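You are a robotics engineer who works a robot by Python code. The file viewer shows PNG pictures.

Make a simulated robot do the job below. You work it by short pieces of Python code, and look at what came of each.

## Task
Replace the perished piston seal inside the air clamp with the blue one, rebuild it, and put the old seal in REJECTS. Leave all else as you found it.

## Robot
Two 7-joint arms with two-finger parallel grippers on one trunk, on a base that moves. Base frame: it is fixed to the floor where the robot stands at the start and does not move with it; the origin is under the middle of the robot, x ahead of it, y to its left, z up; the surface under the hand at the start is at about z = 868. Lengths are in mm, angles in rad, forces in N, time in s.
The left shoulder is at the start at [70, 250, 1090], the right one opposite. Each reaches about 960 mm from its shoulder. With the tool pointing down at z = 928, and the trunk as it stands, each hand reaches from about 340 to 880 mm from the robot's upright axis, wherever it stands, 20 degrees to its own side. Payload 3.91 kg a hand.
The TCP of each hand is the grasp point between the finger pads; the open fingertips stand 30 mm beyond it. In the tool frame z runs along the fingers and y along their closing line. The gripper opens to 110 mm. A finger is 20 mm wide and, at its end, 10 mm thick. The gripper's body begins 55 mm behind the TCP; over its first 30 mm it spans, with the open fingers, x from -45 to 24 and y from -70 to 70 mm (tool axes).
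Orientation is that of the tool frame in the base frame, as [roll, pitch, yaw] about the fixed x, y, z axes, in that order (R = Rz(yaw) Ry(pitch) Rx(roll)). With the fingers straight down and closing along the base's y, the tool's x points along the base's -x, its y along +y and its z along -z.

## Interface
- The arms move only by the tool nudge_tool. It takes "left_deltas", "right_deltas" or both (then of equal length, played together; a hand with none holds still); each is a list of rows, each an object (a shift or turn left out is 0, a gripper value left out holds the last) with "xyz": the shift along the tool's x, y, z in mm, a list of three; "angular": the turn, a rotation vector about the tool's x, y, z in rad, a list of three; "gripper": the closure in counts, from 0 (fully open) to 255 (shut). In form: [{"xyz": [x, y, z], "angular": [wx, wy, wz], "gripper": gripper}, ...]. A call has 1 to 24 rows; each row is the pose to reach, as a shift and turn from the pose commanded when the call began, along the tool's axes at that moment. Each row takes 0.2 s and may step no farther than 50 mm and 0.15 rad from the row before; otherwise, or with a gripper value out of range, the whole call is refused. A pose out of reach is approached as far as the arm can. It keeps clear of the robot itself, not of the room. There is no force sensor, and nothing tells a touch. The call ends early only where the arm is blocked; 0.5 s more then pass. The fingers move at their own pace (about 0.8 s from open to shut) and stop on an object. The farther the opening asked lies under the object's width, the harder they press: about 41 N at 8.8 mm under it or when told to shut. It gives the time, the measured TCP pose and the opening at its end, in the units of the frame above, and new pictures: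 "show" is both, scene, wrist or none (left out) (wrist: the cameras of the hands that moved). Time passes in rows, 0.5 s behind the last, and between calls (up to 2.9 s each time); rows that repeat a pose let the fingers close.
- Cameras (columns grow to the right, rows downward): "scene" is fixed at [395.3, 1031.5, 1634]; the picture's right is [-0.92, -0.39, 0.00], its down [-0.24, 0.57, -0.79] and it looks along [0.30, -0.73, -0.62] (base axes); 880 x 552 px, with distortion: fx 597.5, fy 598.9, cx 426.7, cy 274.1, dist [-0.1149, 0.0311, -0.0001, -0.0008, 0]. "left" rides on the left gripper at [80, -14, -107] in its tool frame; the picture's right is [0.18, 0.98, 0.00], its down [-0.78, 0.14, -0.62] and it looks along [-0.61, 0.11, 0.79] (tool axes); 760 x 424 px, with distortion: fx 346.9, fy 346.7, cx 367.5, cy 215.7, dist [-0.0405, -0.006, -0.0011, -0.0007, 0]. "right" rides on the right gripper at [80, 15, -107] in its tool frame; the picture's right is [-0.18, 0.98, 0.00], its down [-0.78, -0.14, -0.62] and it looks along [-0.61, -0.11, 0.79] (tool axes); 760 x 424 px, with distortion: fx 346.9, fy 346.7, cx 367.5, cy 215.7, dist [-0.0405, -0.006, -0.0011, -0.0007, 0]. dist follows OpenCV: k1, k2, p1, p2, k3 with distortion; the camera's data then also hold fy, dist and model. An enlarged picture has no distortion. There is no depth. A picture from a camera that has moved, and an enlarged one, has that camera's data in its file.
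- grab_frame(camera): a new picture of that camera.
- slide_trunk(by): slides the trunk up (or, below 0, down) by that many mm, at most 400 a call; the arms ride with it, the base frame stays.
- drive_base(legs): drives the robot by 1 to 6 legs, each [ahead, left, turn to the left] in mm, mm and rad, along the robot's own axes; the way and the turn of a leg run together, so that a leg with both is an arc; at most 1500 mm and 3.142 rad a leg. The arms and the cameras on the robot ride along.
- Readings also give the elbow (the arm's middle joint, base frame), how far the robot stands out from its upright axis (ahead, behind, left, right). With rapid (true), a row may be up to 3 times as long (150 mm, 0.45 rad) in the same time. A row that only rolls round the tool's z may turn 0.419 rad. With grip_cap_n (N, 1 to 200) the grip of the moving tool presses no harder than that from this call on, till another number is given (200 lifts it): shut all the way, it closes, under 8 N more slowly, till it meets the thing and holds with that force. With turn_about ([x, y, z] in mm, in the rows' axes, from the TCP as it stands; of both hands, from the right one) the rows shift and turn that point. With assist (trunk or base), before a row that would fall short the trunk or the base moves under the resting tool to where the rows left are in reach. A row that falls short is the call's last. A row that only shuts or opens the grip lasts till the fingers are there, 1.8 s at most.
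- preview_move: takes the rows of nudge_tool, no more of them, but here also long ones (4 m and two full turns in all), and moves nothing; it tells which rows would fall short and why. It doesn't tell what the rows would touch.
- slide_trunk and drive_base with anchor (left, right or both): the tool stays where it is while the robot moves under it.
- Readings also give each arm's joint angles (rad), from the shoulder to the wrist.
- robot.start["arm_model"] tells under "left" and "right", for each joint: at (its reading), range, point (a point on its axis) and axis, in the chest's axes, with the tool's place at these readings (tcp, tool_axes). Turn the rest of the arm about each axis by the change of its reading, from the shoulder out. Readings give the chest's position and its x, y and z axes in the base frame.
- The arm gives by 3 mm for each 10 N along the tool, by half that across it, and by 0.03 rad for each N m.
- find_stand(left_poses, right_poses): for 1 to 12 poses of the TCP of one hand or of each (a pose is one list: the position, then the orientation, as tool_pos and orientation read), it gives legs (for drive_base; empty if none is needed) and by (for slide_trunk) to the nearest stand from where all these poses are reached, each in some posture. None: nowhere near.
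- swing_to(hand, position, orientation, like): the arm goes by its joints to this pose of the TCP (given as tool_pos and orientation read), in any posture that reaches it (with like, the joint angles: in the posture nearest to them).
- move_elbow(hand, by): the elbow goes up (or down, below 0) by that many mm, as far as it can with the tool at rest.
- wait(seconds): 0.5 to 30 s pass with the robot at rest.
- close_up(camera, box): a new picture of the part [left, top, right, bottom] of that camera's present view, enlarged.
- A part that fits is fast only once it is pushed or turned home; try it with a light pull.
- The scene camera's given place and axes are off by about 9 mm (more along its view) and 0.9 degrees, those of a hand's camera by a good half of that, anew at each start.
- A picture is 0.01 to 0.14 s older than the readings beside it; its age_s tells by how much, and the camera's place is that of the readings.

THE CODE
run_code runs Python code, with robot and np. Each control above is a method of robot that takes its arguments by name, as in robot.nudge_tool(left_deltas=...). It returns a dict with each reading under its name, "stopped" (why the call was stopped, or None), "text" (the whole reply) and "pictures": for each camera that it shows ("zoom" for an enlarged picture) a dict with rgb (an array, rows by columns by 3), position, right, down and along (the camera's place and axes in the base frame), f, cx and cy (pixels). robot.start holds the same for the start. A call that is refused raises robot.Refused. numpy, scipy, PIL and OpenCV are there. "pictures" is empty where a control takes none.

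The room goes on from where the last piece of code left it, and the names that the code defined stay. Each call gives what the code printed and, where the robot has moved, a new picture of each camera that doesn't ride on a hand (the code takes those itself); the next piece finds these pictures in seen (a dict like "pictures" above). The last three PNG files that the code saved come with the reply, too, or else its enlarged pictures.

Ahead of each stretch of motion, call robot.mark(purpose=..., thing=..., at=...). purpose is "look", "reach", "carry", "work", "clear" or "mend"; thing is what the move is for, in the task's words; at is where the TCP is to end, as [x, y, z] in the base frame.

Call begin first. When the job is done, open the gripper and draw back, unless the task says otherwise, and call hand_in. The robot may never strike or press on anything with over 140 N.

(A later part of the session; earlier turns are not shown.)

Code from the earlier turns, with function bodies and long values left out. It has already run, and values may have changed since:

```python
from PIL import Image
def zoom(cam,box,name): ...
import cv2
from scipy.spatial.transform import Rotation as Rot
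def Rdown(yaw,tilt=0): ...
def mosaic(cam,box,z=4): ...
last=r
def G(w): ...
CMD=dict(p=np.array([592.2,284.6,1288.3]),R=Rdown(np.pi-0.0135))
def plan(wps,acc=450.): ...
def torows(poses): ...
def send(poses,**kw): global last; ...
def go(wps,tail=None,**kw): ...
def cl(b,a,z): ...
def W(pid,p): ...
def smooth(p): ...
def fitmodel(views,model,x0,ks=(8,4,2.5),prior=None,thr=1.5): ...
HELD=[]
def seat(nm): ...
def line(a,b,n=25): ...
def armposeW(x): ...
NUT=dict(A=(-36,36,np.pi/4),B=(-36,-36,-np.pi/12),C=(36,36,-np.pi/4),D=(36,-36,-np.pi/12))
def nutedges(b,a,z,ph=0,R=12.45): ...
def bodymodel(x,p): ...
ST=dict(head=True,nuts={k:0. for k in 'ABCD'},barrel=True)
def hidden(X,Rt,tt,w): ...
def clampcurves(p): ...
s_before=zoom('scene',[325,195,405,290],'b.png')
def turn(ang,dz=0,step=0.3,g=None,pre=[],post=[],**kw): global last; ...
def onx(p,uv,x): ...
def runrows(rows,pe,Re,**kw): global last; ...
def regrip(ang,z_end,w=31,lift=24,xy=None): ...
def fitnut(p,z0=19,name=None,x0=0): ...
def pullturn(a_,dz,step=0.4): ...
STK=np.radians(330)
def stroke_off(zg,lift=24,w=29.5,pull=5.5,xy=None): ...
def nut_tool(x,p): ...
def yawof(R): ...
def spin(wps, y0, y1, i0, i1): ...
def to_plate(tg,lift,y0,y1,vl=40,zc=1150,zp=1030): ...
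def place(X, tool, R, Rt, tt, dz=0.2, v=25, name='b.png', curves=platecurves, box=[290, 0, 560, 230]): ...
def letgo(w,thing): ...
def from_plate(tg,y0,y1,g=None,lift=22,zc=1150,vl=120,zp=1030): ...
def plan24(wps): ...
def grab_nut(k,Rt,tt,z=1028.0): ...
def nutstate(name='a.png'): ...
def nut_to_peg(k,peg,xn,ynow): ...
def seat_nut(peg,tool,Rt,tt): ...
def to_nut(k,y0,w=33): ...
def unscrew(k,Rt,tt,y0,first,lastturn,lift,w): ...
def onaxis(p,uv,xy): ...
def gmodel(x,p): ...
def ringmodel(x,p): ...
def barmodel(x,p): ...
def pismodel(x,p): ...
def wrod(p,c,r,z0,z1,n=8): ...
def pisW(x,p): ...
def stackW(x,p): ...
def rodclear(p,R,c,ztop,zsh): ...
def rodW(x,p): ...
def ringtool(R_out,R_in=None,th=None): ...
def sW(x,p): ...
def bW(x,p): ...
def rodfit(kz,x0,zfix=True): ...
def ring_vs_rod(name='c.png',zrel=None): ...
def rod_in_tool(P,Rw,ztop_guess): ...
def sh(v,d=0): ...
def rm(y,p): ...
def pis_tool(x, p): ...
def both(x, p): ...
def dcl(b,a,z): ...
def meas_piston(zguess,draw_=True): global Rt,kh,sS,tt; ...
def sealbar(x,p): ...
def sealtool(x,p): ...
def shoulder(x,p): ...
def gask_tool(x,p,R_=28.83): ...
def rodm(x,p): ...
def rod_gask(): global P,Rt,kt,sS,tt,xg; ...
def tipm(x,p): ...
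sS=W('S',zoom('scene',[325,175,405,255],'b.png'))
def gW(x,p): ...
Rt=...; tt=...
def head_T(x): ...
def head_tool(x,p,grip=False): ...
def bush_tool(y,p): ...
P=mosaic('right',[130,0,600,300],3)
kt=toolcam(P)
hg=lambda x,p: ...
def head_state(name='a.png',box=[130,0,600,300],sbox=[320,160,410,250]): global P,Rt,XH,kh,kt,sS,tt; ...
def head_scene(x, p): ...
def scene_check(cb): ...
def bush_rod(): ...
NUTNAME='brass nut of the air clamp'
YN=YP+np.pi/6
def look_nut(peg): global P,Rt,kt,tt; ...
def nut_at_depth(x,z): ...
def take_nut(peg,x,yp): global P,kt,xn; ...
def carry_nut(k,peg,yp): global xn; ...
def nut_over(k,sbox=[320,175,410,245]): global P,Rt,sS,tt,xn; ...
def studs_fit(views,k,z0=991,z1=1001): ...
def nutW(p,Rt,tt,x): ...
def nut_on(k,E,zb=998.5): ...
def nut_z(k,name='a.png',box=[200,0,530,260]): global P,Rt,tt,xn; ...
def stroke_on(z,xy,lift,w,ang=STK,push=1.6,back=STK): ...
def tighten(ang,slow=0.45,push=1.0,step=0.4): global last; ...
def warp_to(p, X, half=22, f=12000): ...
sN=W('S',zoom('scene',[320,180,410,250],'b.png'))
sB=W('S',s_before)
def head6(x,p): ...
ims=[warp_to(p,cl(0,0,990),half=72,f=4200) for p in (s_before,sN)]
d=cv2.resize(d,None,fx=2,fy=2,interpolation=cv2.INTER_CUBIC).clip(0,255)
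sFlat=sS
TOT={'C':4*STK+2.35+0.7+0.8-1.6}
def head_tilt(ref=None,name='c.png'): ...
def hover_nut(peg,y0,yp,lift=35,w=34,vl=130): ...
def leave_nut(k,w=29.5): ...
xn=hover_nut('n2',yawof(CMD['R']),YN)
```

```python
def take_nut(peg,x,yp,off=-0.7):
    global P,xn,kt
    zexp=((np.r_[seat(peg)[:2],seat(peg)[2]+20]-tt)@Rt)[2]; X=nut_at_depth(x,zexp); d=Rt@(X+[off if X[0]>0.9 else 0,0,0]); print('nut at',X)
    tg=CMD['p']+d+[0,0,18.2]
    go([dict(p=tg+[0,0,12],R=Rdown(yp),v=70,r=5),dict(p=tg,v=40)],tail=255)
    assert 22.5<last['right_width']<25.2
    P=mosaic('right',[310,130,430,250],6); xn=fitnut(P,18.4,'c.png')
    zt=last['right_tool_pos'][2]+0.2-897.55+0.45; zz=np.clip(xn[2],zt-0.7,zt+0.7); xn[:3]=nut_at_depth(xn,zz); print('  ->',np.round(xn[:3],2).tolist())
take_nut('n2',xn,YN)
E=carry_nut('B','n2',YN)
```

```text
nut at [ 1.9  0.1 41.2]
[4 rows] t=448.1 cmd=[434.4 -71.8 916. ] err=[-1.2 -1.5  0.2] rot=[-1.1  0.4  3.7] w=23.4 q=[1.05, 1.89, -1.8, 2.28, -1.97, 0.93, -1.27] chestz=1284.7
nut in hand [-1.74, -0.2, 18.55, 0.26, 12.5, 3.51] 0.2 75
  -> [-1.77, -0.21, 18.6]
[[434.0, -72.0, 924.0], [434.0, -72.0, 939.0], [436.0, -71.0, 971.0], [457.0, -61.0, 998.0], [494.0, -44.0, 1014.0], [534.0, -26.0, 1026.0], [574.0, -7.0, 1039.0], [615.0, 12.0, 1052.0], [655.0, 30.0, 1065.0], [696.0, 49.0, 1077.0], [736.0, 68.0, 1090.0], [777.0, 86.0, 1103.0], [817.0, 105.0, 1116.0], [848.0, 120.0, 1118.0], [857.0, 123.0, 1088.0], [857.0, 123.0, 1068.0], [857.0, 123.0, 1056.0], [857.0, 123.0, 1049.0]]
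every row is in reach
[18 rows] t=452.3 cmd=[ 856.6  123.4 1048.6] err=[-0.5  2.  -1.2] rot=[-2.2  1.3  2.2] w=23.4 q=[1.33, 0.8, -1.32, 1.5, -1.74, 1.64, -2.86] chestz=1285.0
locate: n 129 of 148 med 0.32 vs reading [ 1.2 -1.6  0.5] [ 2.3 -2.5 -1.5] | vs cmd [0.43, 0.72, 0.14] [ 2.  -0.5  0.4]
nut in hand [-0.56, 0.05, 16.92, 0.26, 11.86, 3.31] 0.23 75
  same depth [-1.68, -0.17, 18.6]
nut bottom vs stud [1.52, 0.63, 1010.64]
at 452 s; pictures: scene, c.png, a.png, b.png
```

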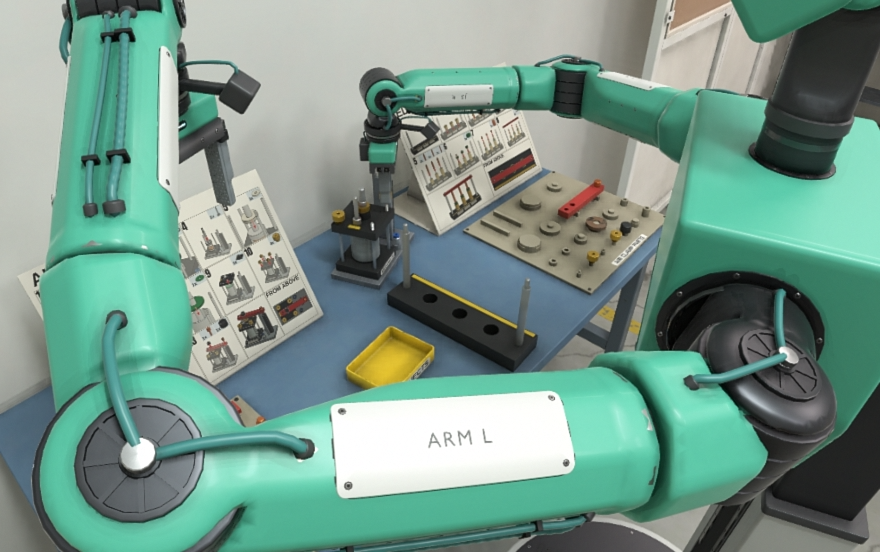

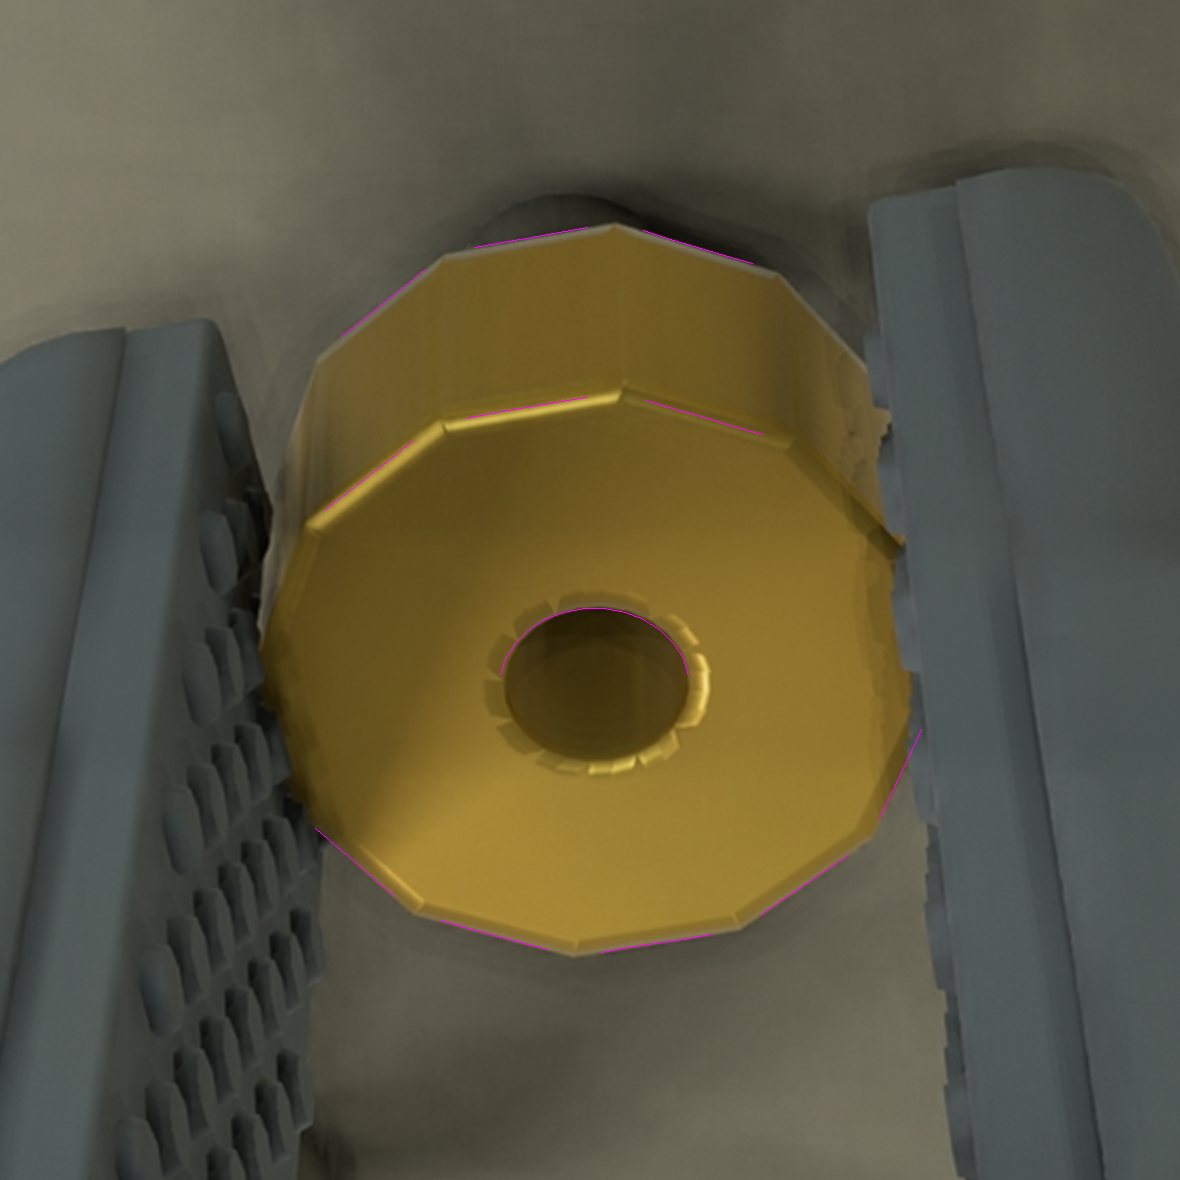

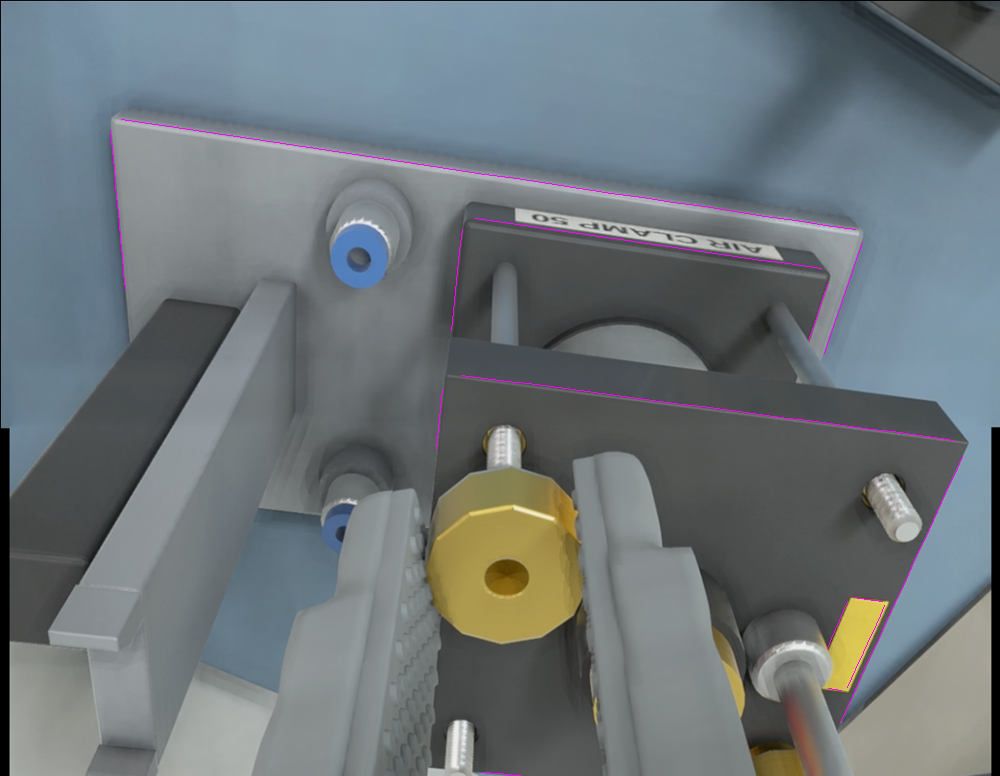

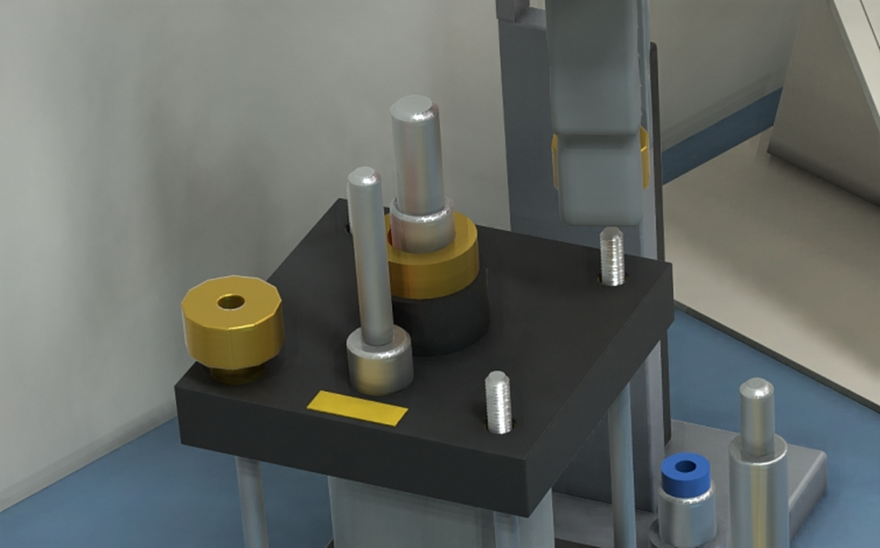

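```python
E=nut_on('B',E)
```

```text
[4 rows] t=453.4 cmd=[ 855.3  122.8 1036.5] err=[-0.1  0.2 -0.5] rot=[-4.1  0.5  1.2] w=23.4 q=[1.32, 0.8, -1.33, 1.5, -1.75, 1.62, -2.86] chestz=1284.9
locate: n 128 of 145 med 0.33 vs reading [ 0.3 -0.2  0. ] [ 3.6 -2.7 -1.2] | vs cmd [0.16, 0.52, -0.21] [ 0.8  0.6 -0.2]
nut in hand [-0.57, 0.05, 16.93, 0.26, 11.86, 3.31] 0.23 75
  same depth [-1.67, -0.16, 18.6]
nut bottom vs stud [-0.18, -0.13, 998.15]
at 453 s; pictures: scene, a.png, b.png
```

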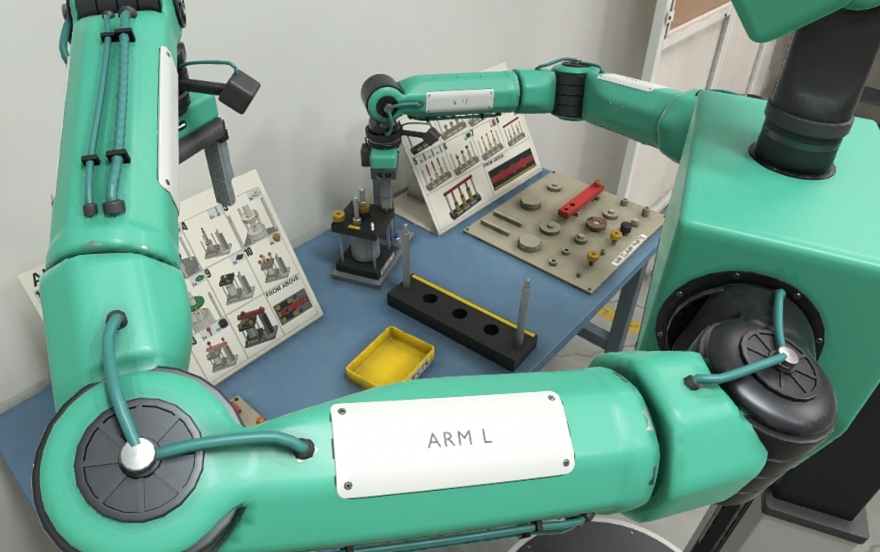

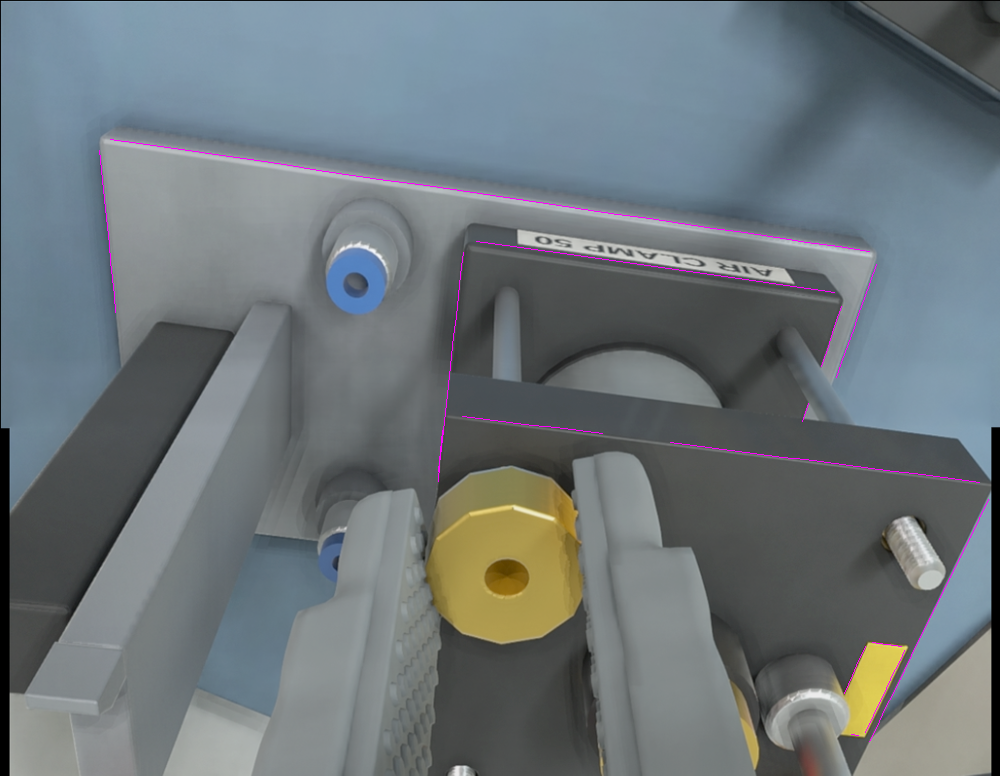

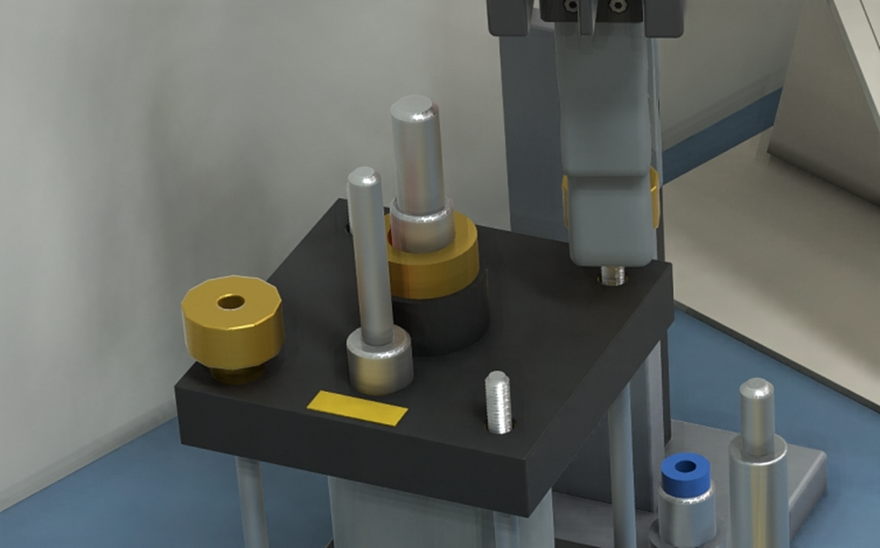

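```python
def first_stroke(k,E):
    b,a,_=NUT[k]; robot.mark(purpose='work',thing=NUTNAME,at=cl(b,a,1028).tolist())
    p0=CMD['p'].copy(); R0_=CMD['R'].copy(); dz=E[2]-993.6+2.4; ex=(xn[0]+0.25)*0.75
    rows=[dict(xyz=[0,0,dz*0.55]),dict(xyz=[0,0,dz]),dict(xyz=[ex*0.3,0,dz+0.2],angular=[0,0,0.03]),dict(xyz=[ex,0,dz+0.5],angular=[0,0,0.15])]
    n=int(np.ceil((STK-0.15)/0.405)); rows+=[dict(xyz=[ex,0,dz+0.5],angular=[0,0,0.15+(STK-0.15)*(i+1)/n]) for i in range(n)]
    runrows(rows,p0+R0_@np.array([ex,0,dz+0.5]),R0_@Rot.from_rotvec([0,0,STK]).as_matrix()); TOT[k]=STK
    return nut_z(k)
bias=tt-CMD['p']; print(bias)
x=first_stroke('B',E)
```

```text
[ 0.2  0.5 -0.2]
[18 rows] t=457.4 cmd=[ 856.3  123.2 1029. ] err=[-0.7 -0.   0.4] rot=[-0.4  1.1  4.6] w=23.4 q=[1.07, 0.72, -0.94, 1.49, -1.97, 1.81, 2.83]
locate: n 78 of 106 med 0.21 vs reading [ 1.5 -0.5  0.5] [ 1.8 -2.1 -2.4] | vs cmd [-0.23, -0.16, 1.03] [0.7 1.2 0.1]
nut in hand [-0.46, 0.04, 16.86, 0.26, 11.8, 3.29] 0.06 75
   nut top z: by size 1013.18 by axis 1011.67 | tcp vs stud [-0.96, -0.85, 1030.04] phase 0.256
at 457 s; pictures: scene, a.png
```

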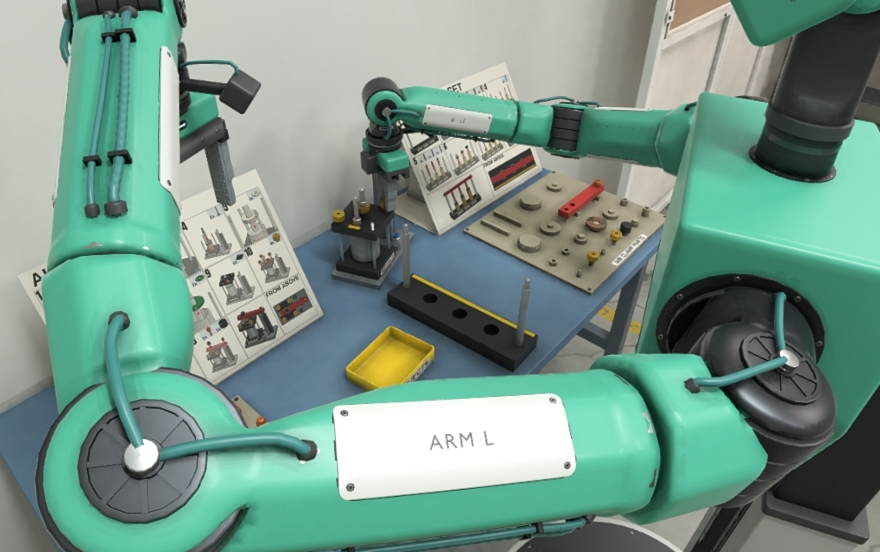

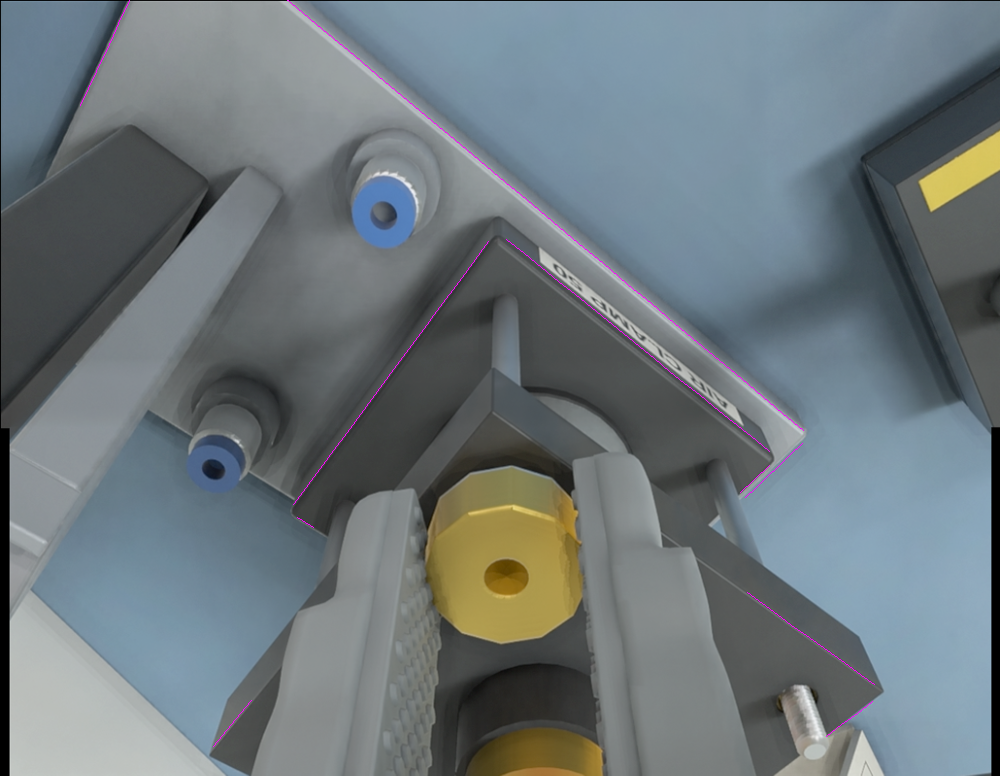

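```python
print(last['right_elbow'])
def run_down(k,xy,lift,w,z0=1030.7):
    for i in range(3):
        stroke_on(z0-0.92*i,xy,lift,w); TOT[k]+=STK
        if i!=1: x=nut_z(k,'ab'[i//2]+'.png')
b,a,_=NUT['B']; xy=cl(b+0.15,a+0.1,0)[:2]-np.array([0.1,0.4])
run_down('B',xy,0,31.5); print(last['right_elbow'])
```

```text
[543.3, -67.3, 1143.3]
[19 rows] t=462.1 cmd=[ 857.1  123.7 1030.7] err=[-0.6  0.9 -0.9] rot=[ 1.9 -0.3  8.2] w=23.4 q=[1.32, 0.8, -1.35, 1.49, -1.75, 1.6, -2.87]
[16 rows] t=465.7 cmd=[ 857.1  123.7 1029.1] err=[0.  1.  0.1] rot=[1.4 3.4 7.6] w=23.4 q=[1.07, 0.71, -0.93, 1.49, -1.98, 1.81, 2.82]
locate: n 90 of 113 med 0.17 vs reading [ 1.5 -0.4 -0. ] [ 2.5 -3.  -0.6] | vs cmd [0.35, 1.14, 0.57] [3.2 2.4 6. ]
nut in hand [1.84, 0.02, 17.25, 0.27, 11.86, 3.32] 0.09 75
   nut top z: by size 1012.42 by axis 1010.7 | tcp vs stud [0.44, 0.83, 1029.67] phase 0.266
[18 rows] t=470.3 cmd=[ 857.1  123.7 1029.8] err=[-1.1 -0.5  1.2] rot=[-0.9  0.7 10.2] w=23.4 q=[1.32, 0.8, -1.35, 1.49, -1.75, 1.6, -2.88]
[16 rows] t=473.9 cmd=[ 857.1  123.7 1028.2] err=[-0.8 -0.3  1.8] rot=[-1.4  3.1  4.6] w=23.4 q=[1.07, 0.72, -0.95, 1.49, -1.97, 1.8, 2.83]
[18 rows] t=478.7 cmd=[ 857.1  123.7 1028.9] err=[-0.6 -0.6  0.7] rot=[-3.3 -1.3  9.2] w=23.4 q=[1.32, 0.8, -1.35, 1.49, -1.75, 1.59, -2.87]
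[16 rows] t=482.4 cmd=[ 857.1  123.7 1027.3] err=[-0.9  0.5  0.3] rot=[-0.6  2.5 -1.4] w=23.4 q=[1.06, 0.71, -0.93, 1.49, -1.98, 1.81, 2.83]
locate: n 89 of 114 med 0.2 vs reading [ 1.3 -0.7  0.3] [ 2.9 -2.5 -1.1] | vs cmd [0.3, 0.99, 0.77] [ 2.8  3.  -3.5]
nut in hand [1.7, 0.04, 17.41, 0.26, 11.8, 3.3] 0.05 75
   nut top z: by size 1010.62 by axis 1008.86 | tcp vs stud [0.38, 0.68, 1028.03] phase 0.264
[542.5, -63.2, 1141.9]
at 482 s; pictures: scene, a.png, b.png
```

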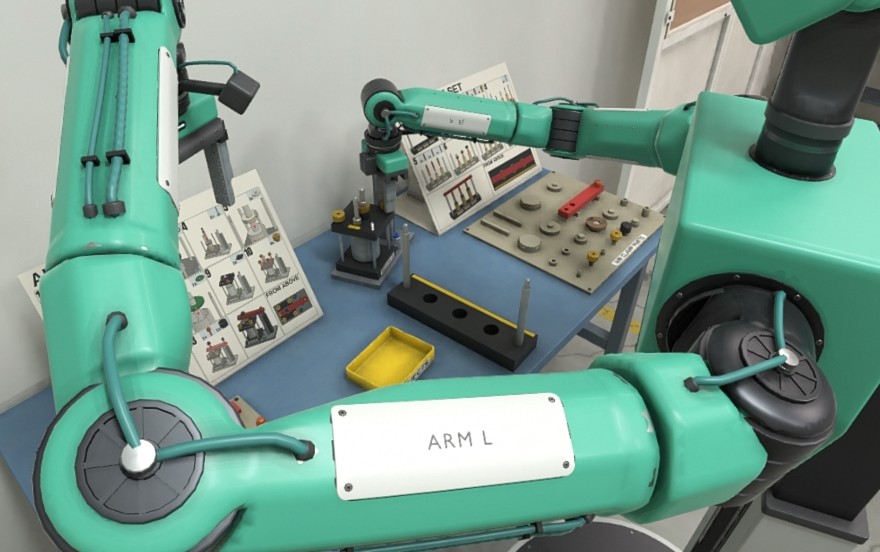

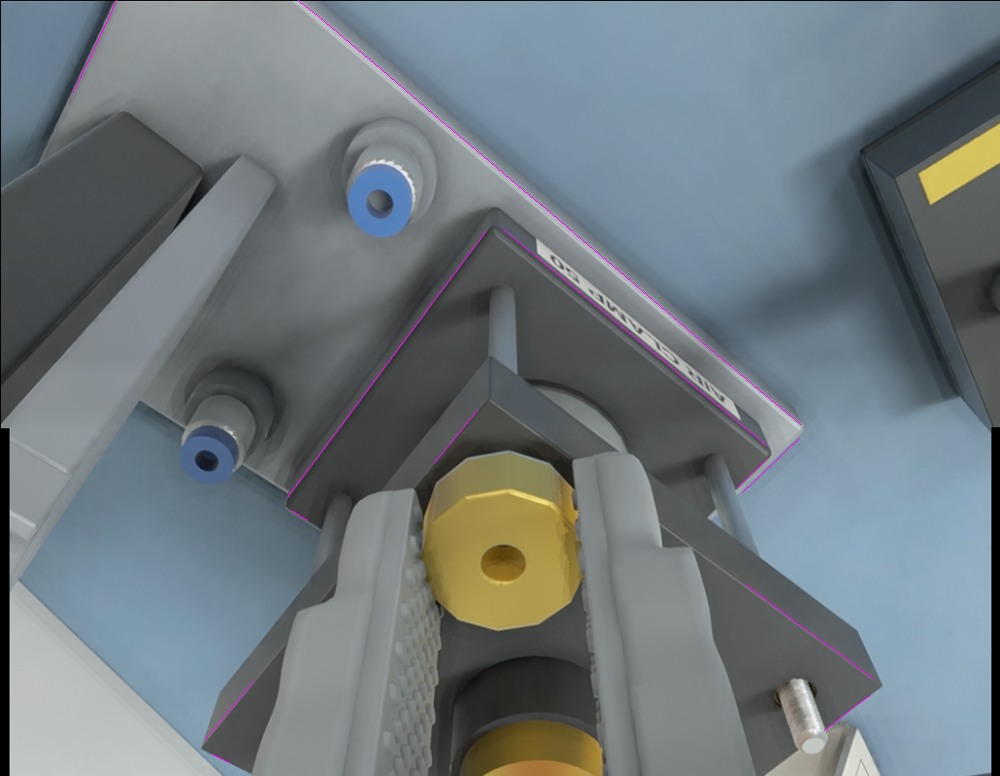

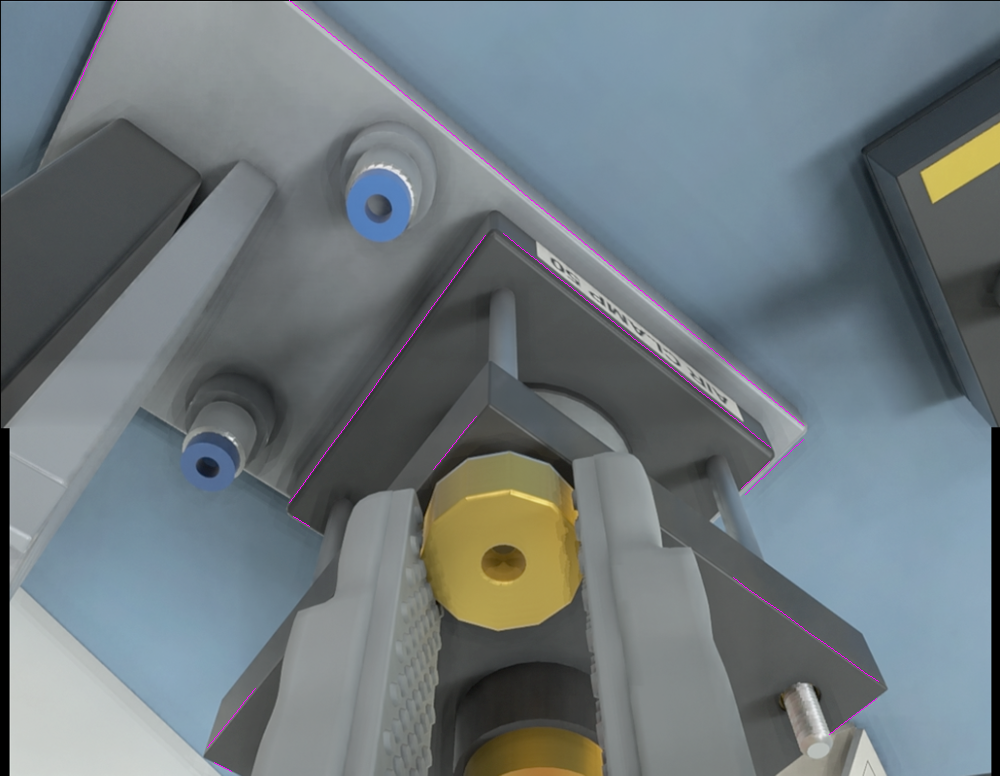

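```python
xy=CMD['p'][:2]+np.array([-0.5,-0.6])
rows,pe,Re=regrip(1.5*np.pi,1028.0,w=31.5,lift=0,xy=xy); runrows(rows,pe,Re)
lag=tighten(2.35); TOT['B']+=2.35; print(TOT)
x=nut_z('B'); s_=head_tilt()
```

```text
[16 rows] t=486.9 cmd=[ 856.6  123.1 1028. ] err=[-0.3  0.7 -0.4] rot=[-2.5 -0.6  6.2] w=23.4 q=[1.29, 0.8, -1.3, 1.5, -1.78, 1.62, -1.83]
[tighten 2.35] t=489.1 err=[-0.6  0.7  0.2] rot=[0.5 1.1 6.2] w=23.4 q=[1.19, 0.77, -1.15, 1.49, -1.85, 1.69, 0.5] stopped=None
{'C': np.float64(25.28834612632515), 'B': np.float64(25.38834612632515)}
locate: n 37 of 124 med 0.23 vs reading [0.8 0.5 0.6] [ 0.1  0.4 -0.8] | vs cmd [-0.27, 0.46, 1.37] [-0.3  1.5  5.6]
nut in hand [-1.23, -0.39, 21.71, 0.27, 12.37, 3.57] 0.21 72
   nut top z: by size 1006.66 by axis 1009.92 | tcp vs stud [-0.75, -0.4, 1028.37] phase 0.268
flat [1.75, -2.73, 969.95] [-0.3, -5.2, -0.8] 0.34 124
now [1.15, -1.96, 970.54] [-3.8, -4.8, 2.7] 0.34 122
at 489 s; pictures: scene, a.png, b.png, c.png
```

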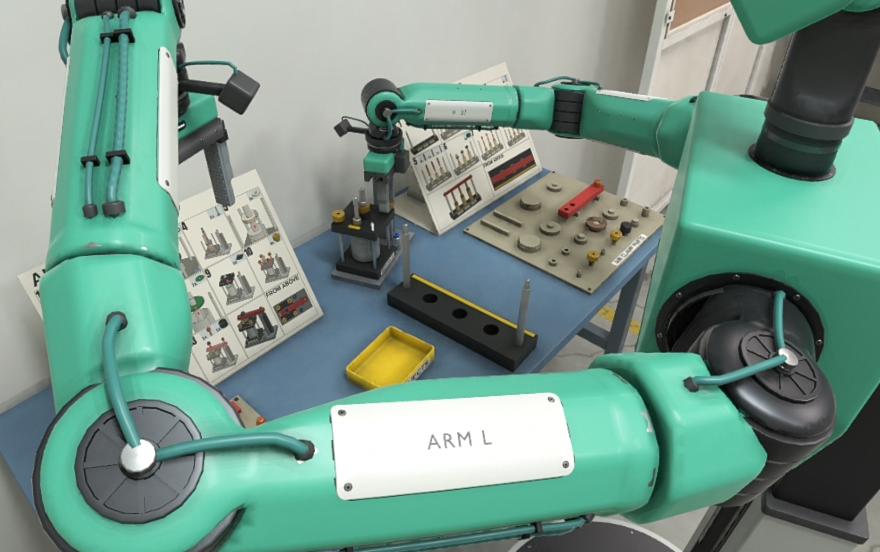

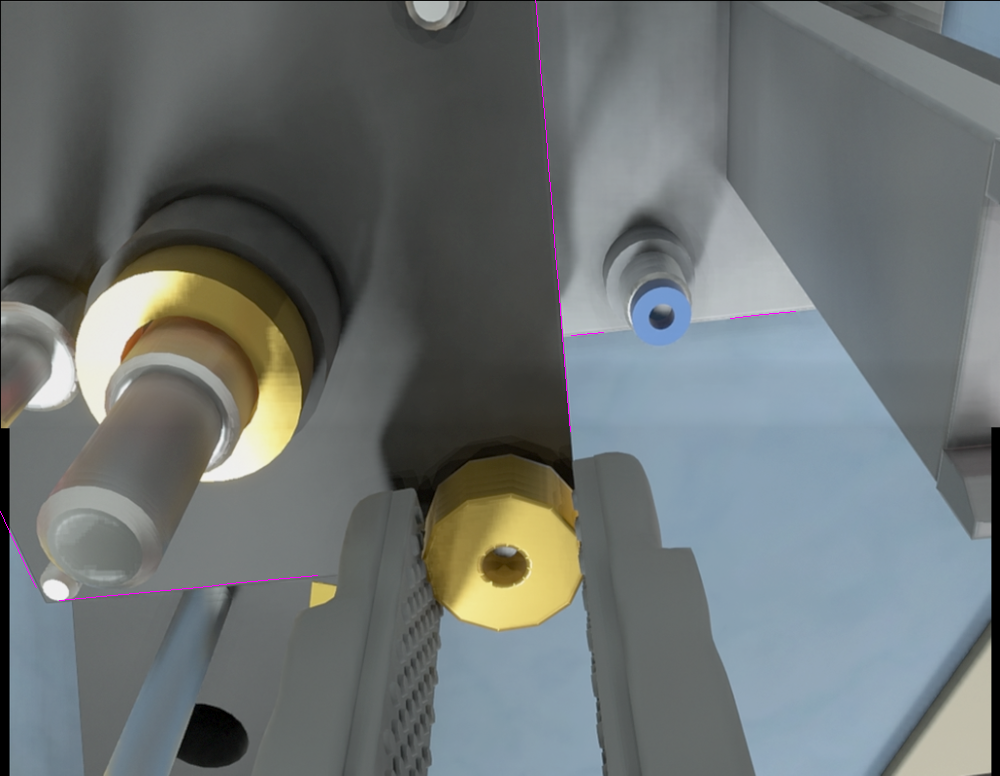

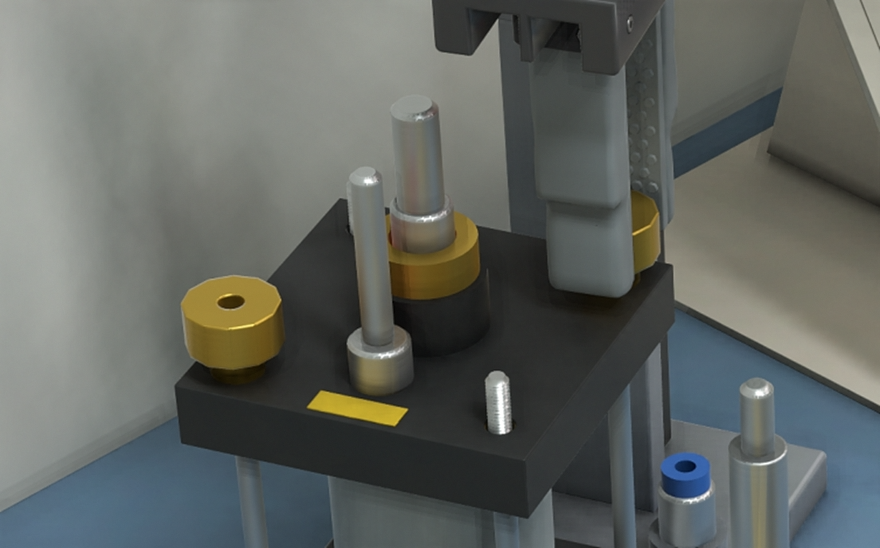

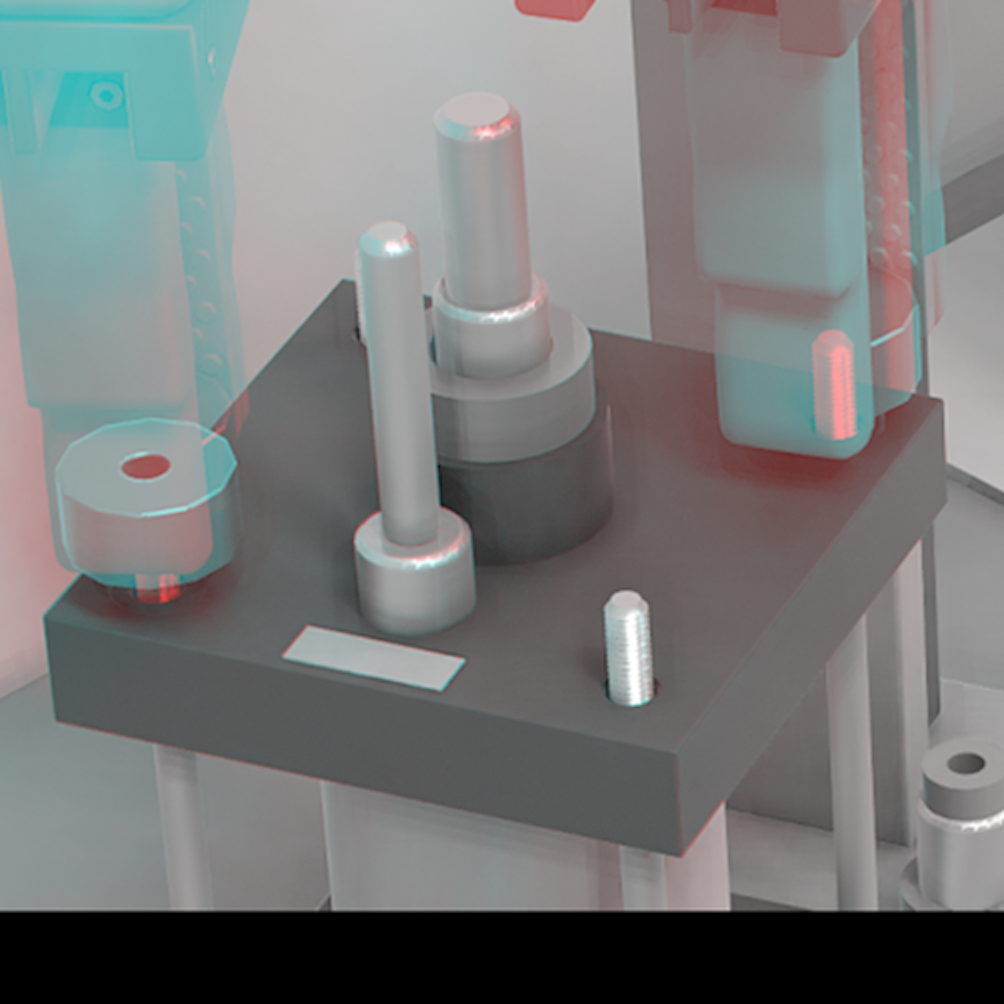

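```python
def phase_now():
    P=mosaic('right',[310,130,430,250],6); x=fitnut(P,18.4,'a.png'); return x
for i in range(3):
    lag=tighten(0.4,slow=0.4,push=0); TOT['B']+=0.4; x=phase_now(); print(TOT['B'],round(x[3],3))
    if lag>0.02*1e3 or abs(x[3]-0.262)>0.03: break
s_=head_tilt()
```

```text
[tighten 0.40] t=490.0 err=[-0.8  0.8  0.1] rot=[-0.5  4.3 14.2] w=23.4 q=[1.17, 0.76, -1.12, 1.49, -1.87, 1.71, 0.89] stopped=None
nut in hand [-1.58, -0.52, 22.49, 0.22, 12.41, 3.75] 0.32 73
25.78834612632515 0.219
flat [1.75, -2.73, 969.95] [-0.3, -5.2, -0.8] 0.34 124
now [0.91, -1.56, 970.92] [-5.1, -5.1, 2.5] 0.32 122
at 490 s; pictures: scene, a.png, b.png, c.png
```

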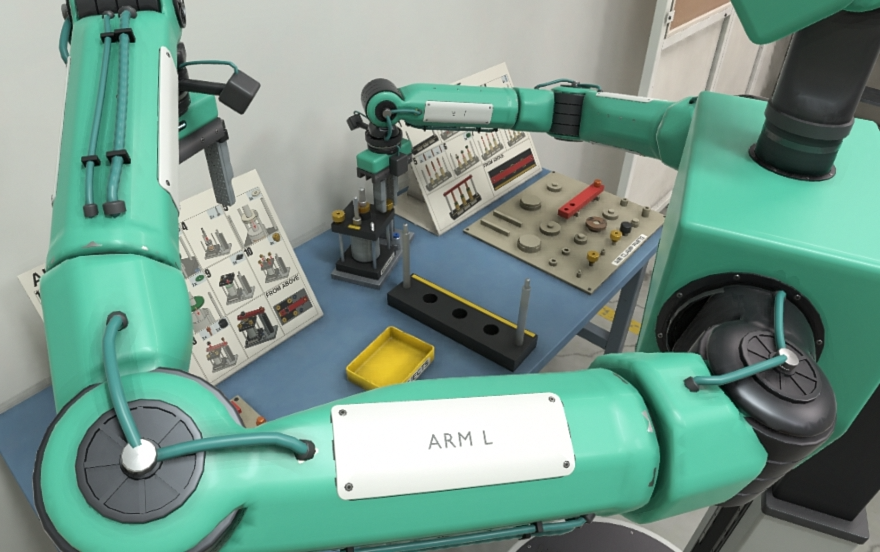

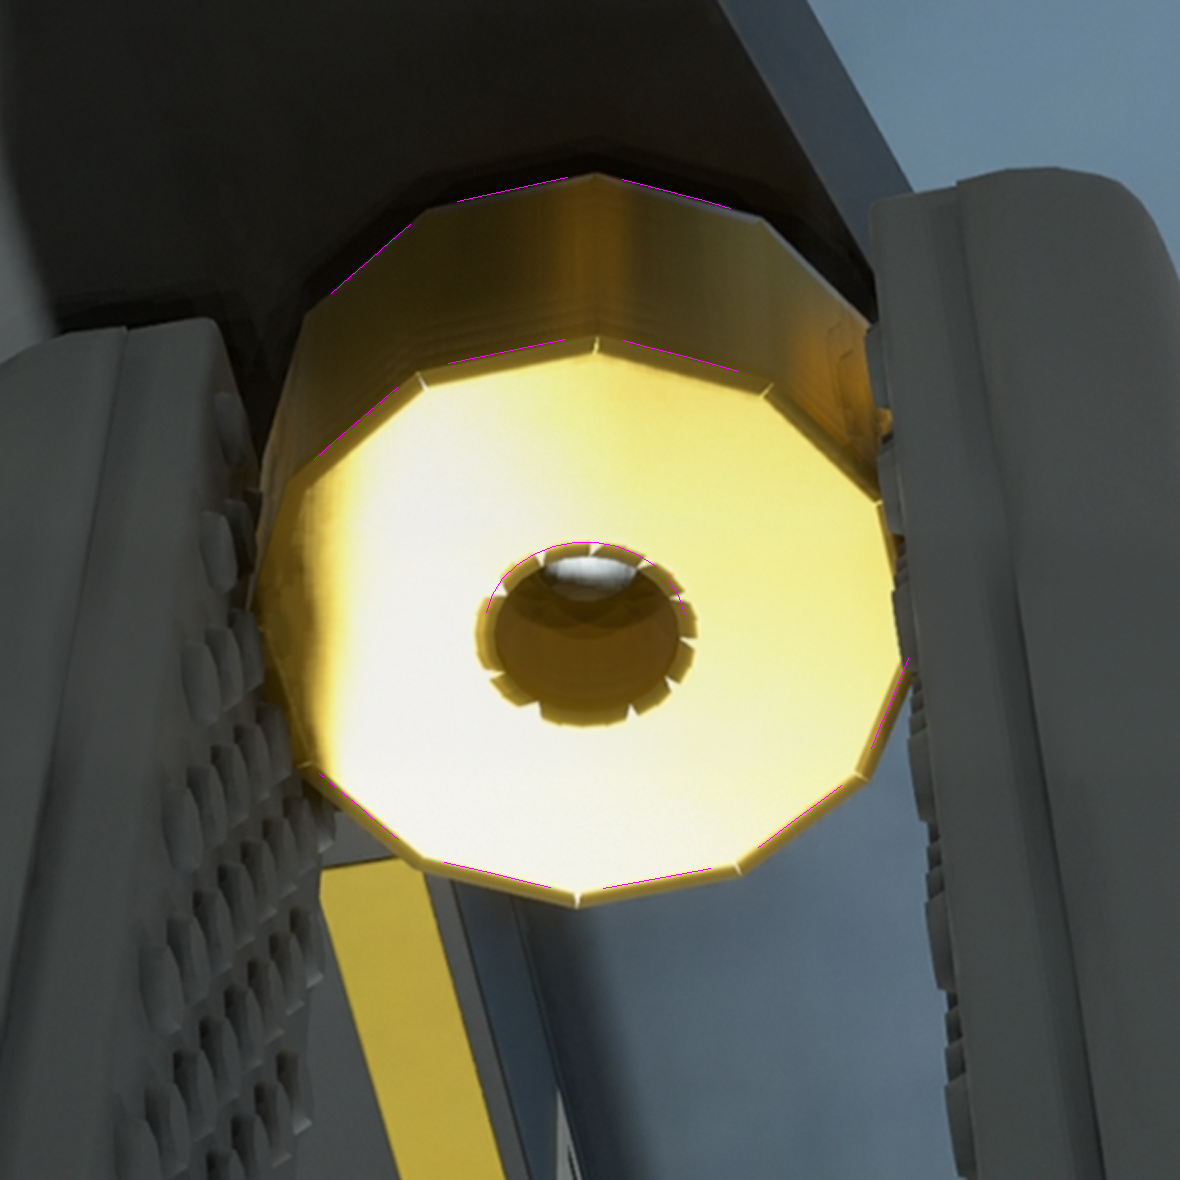

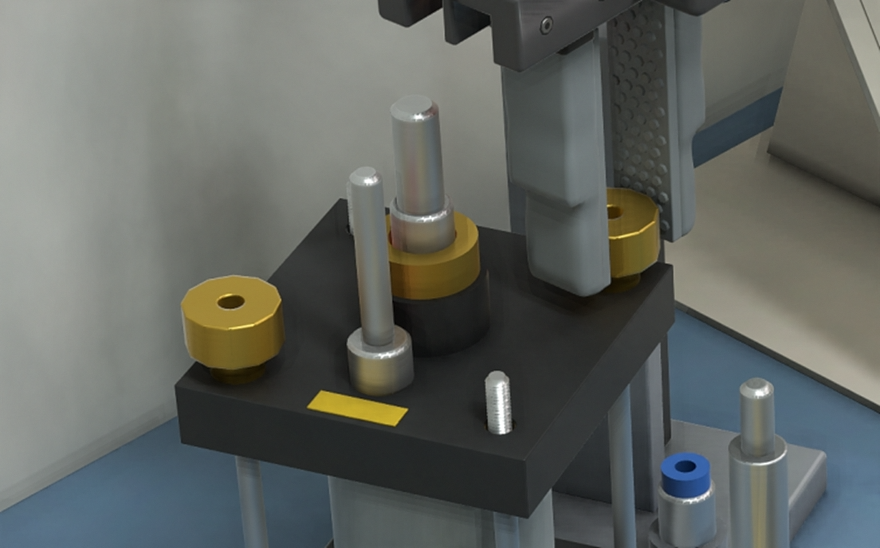

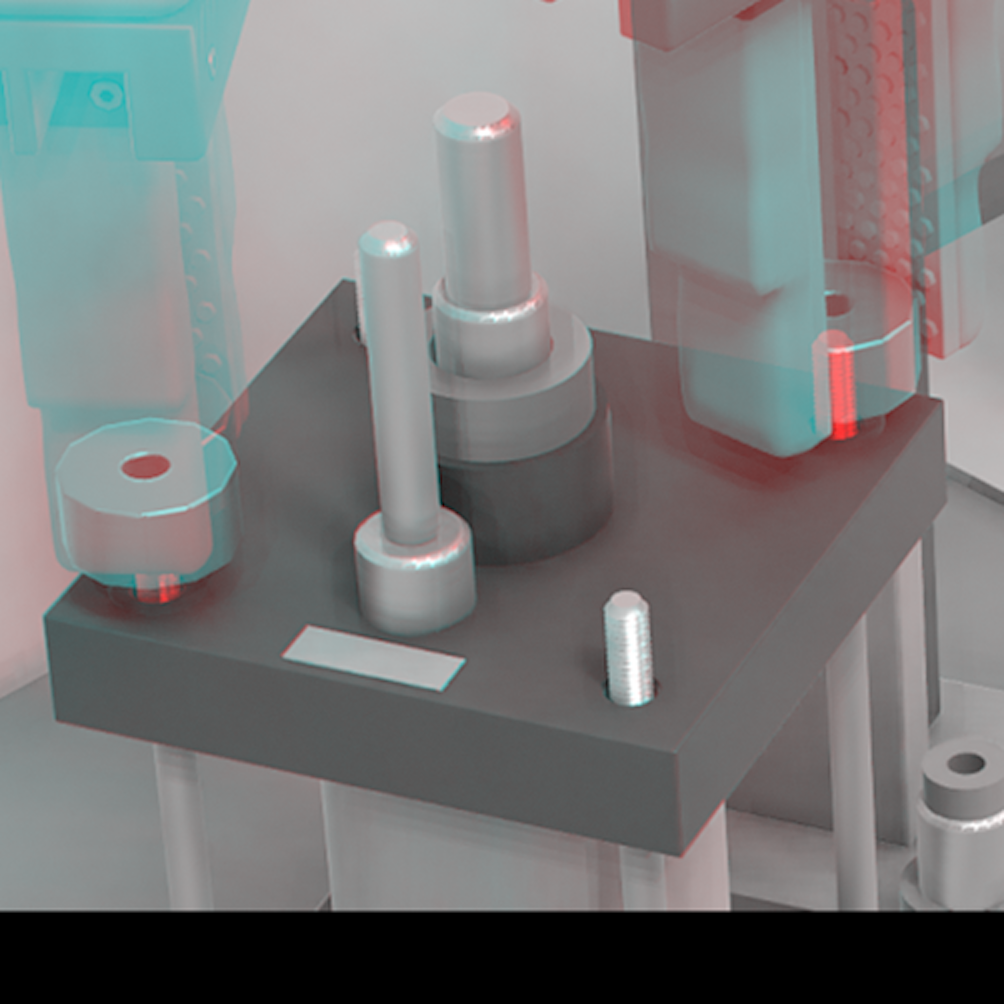

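```python
lag=tighten(0.15,slow=0.15,push=0); TOT['B']+=0.15; x=phase_now(); print(TOT['B'],round(x[3],3))
```

```text
[tighten 0.15] t=490.6 err=[-0.6  0.9  0.1] rot=[-3.8  2.8 18.2] w=23.5 q=[1.17, 0.76, -1.11, 1.49, -1.88, 1.72, 1.04] stopped=None
nut in hand [-4.6, -1.01, 26.2, 0.18, 14.22, 3.63] 0.28 75
25.938346126325147 0.182
at 491 s; pictures: scene, a.png
```

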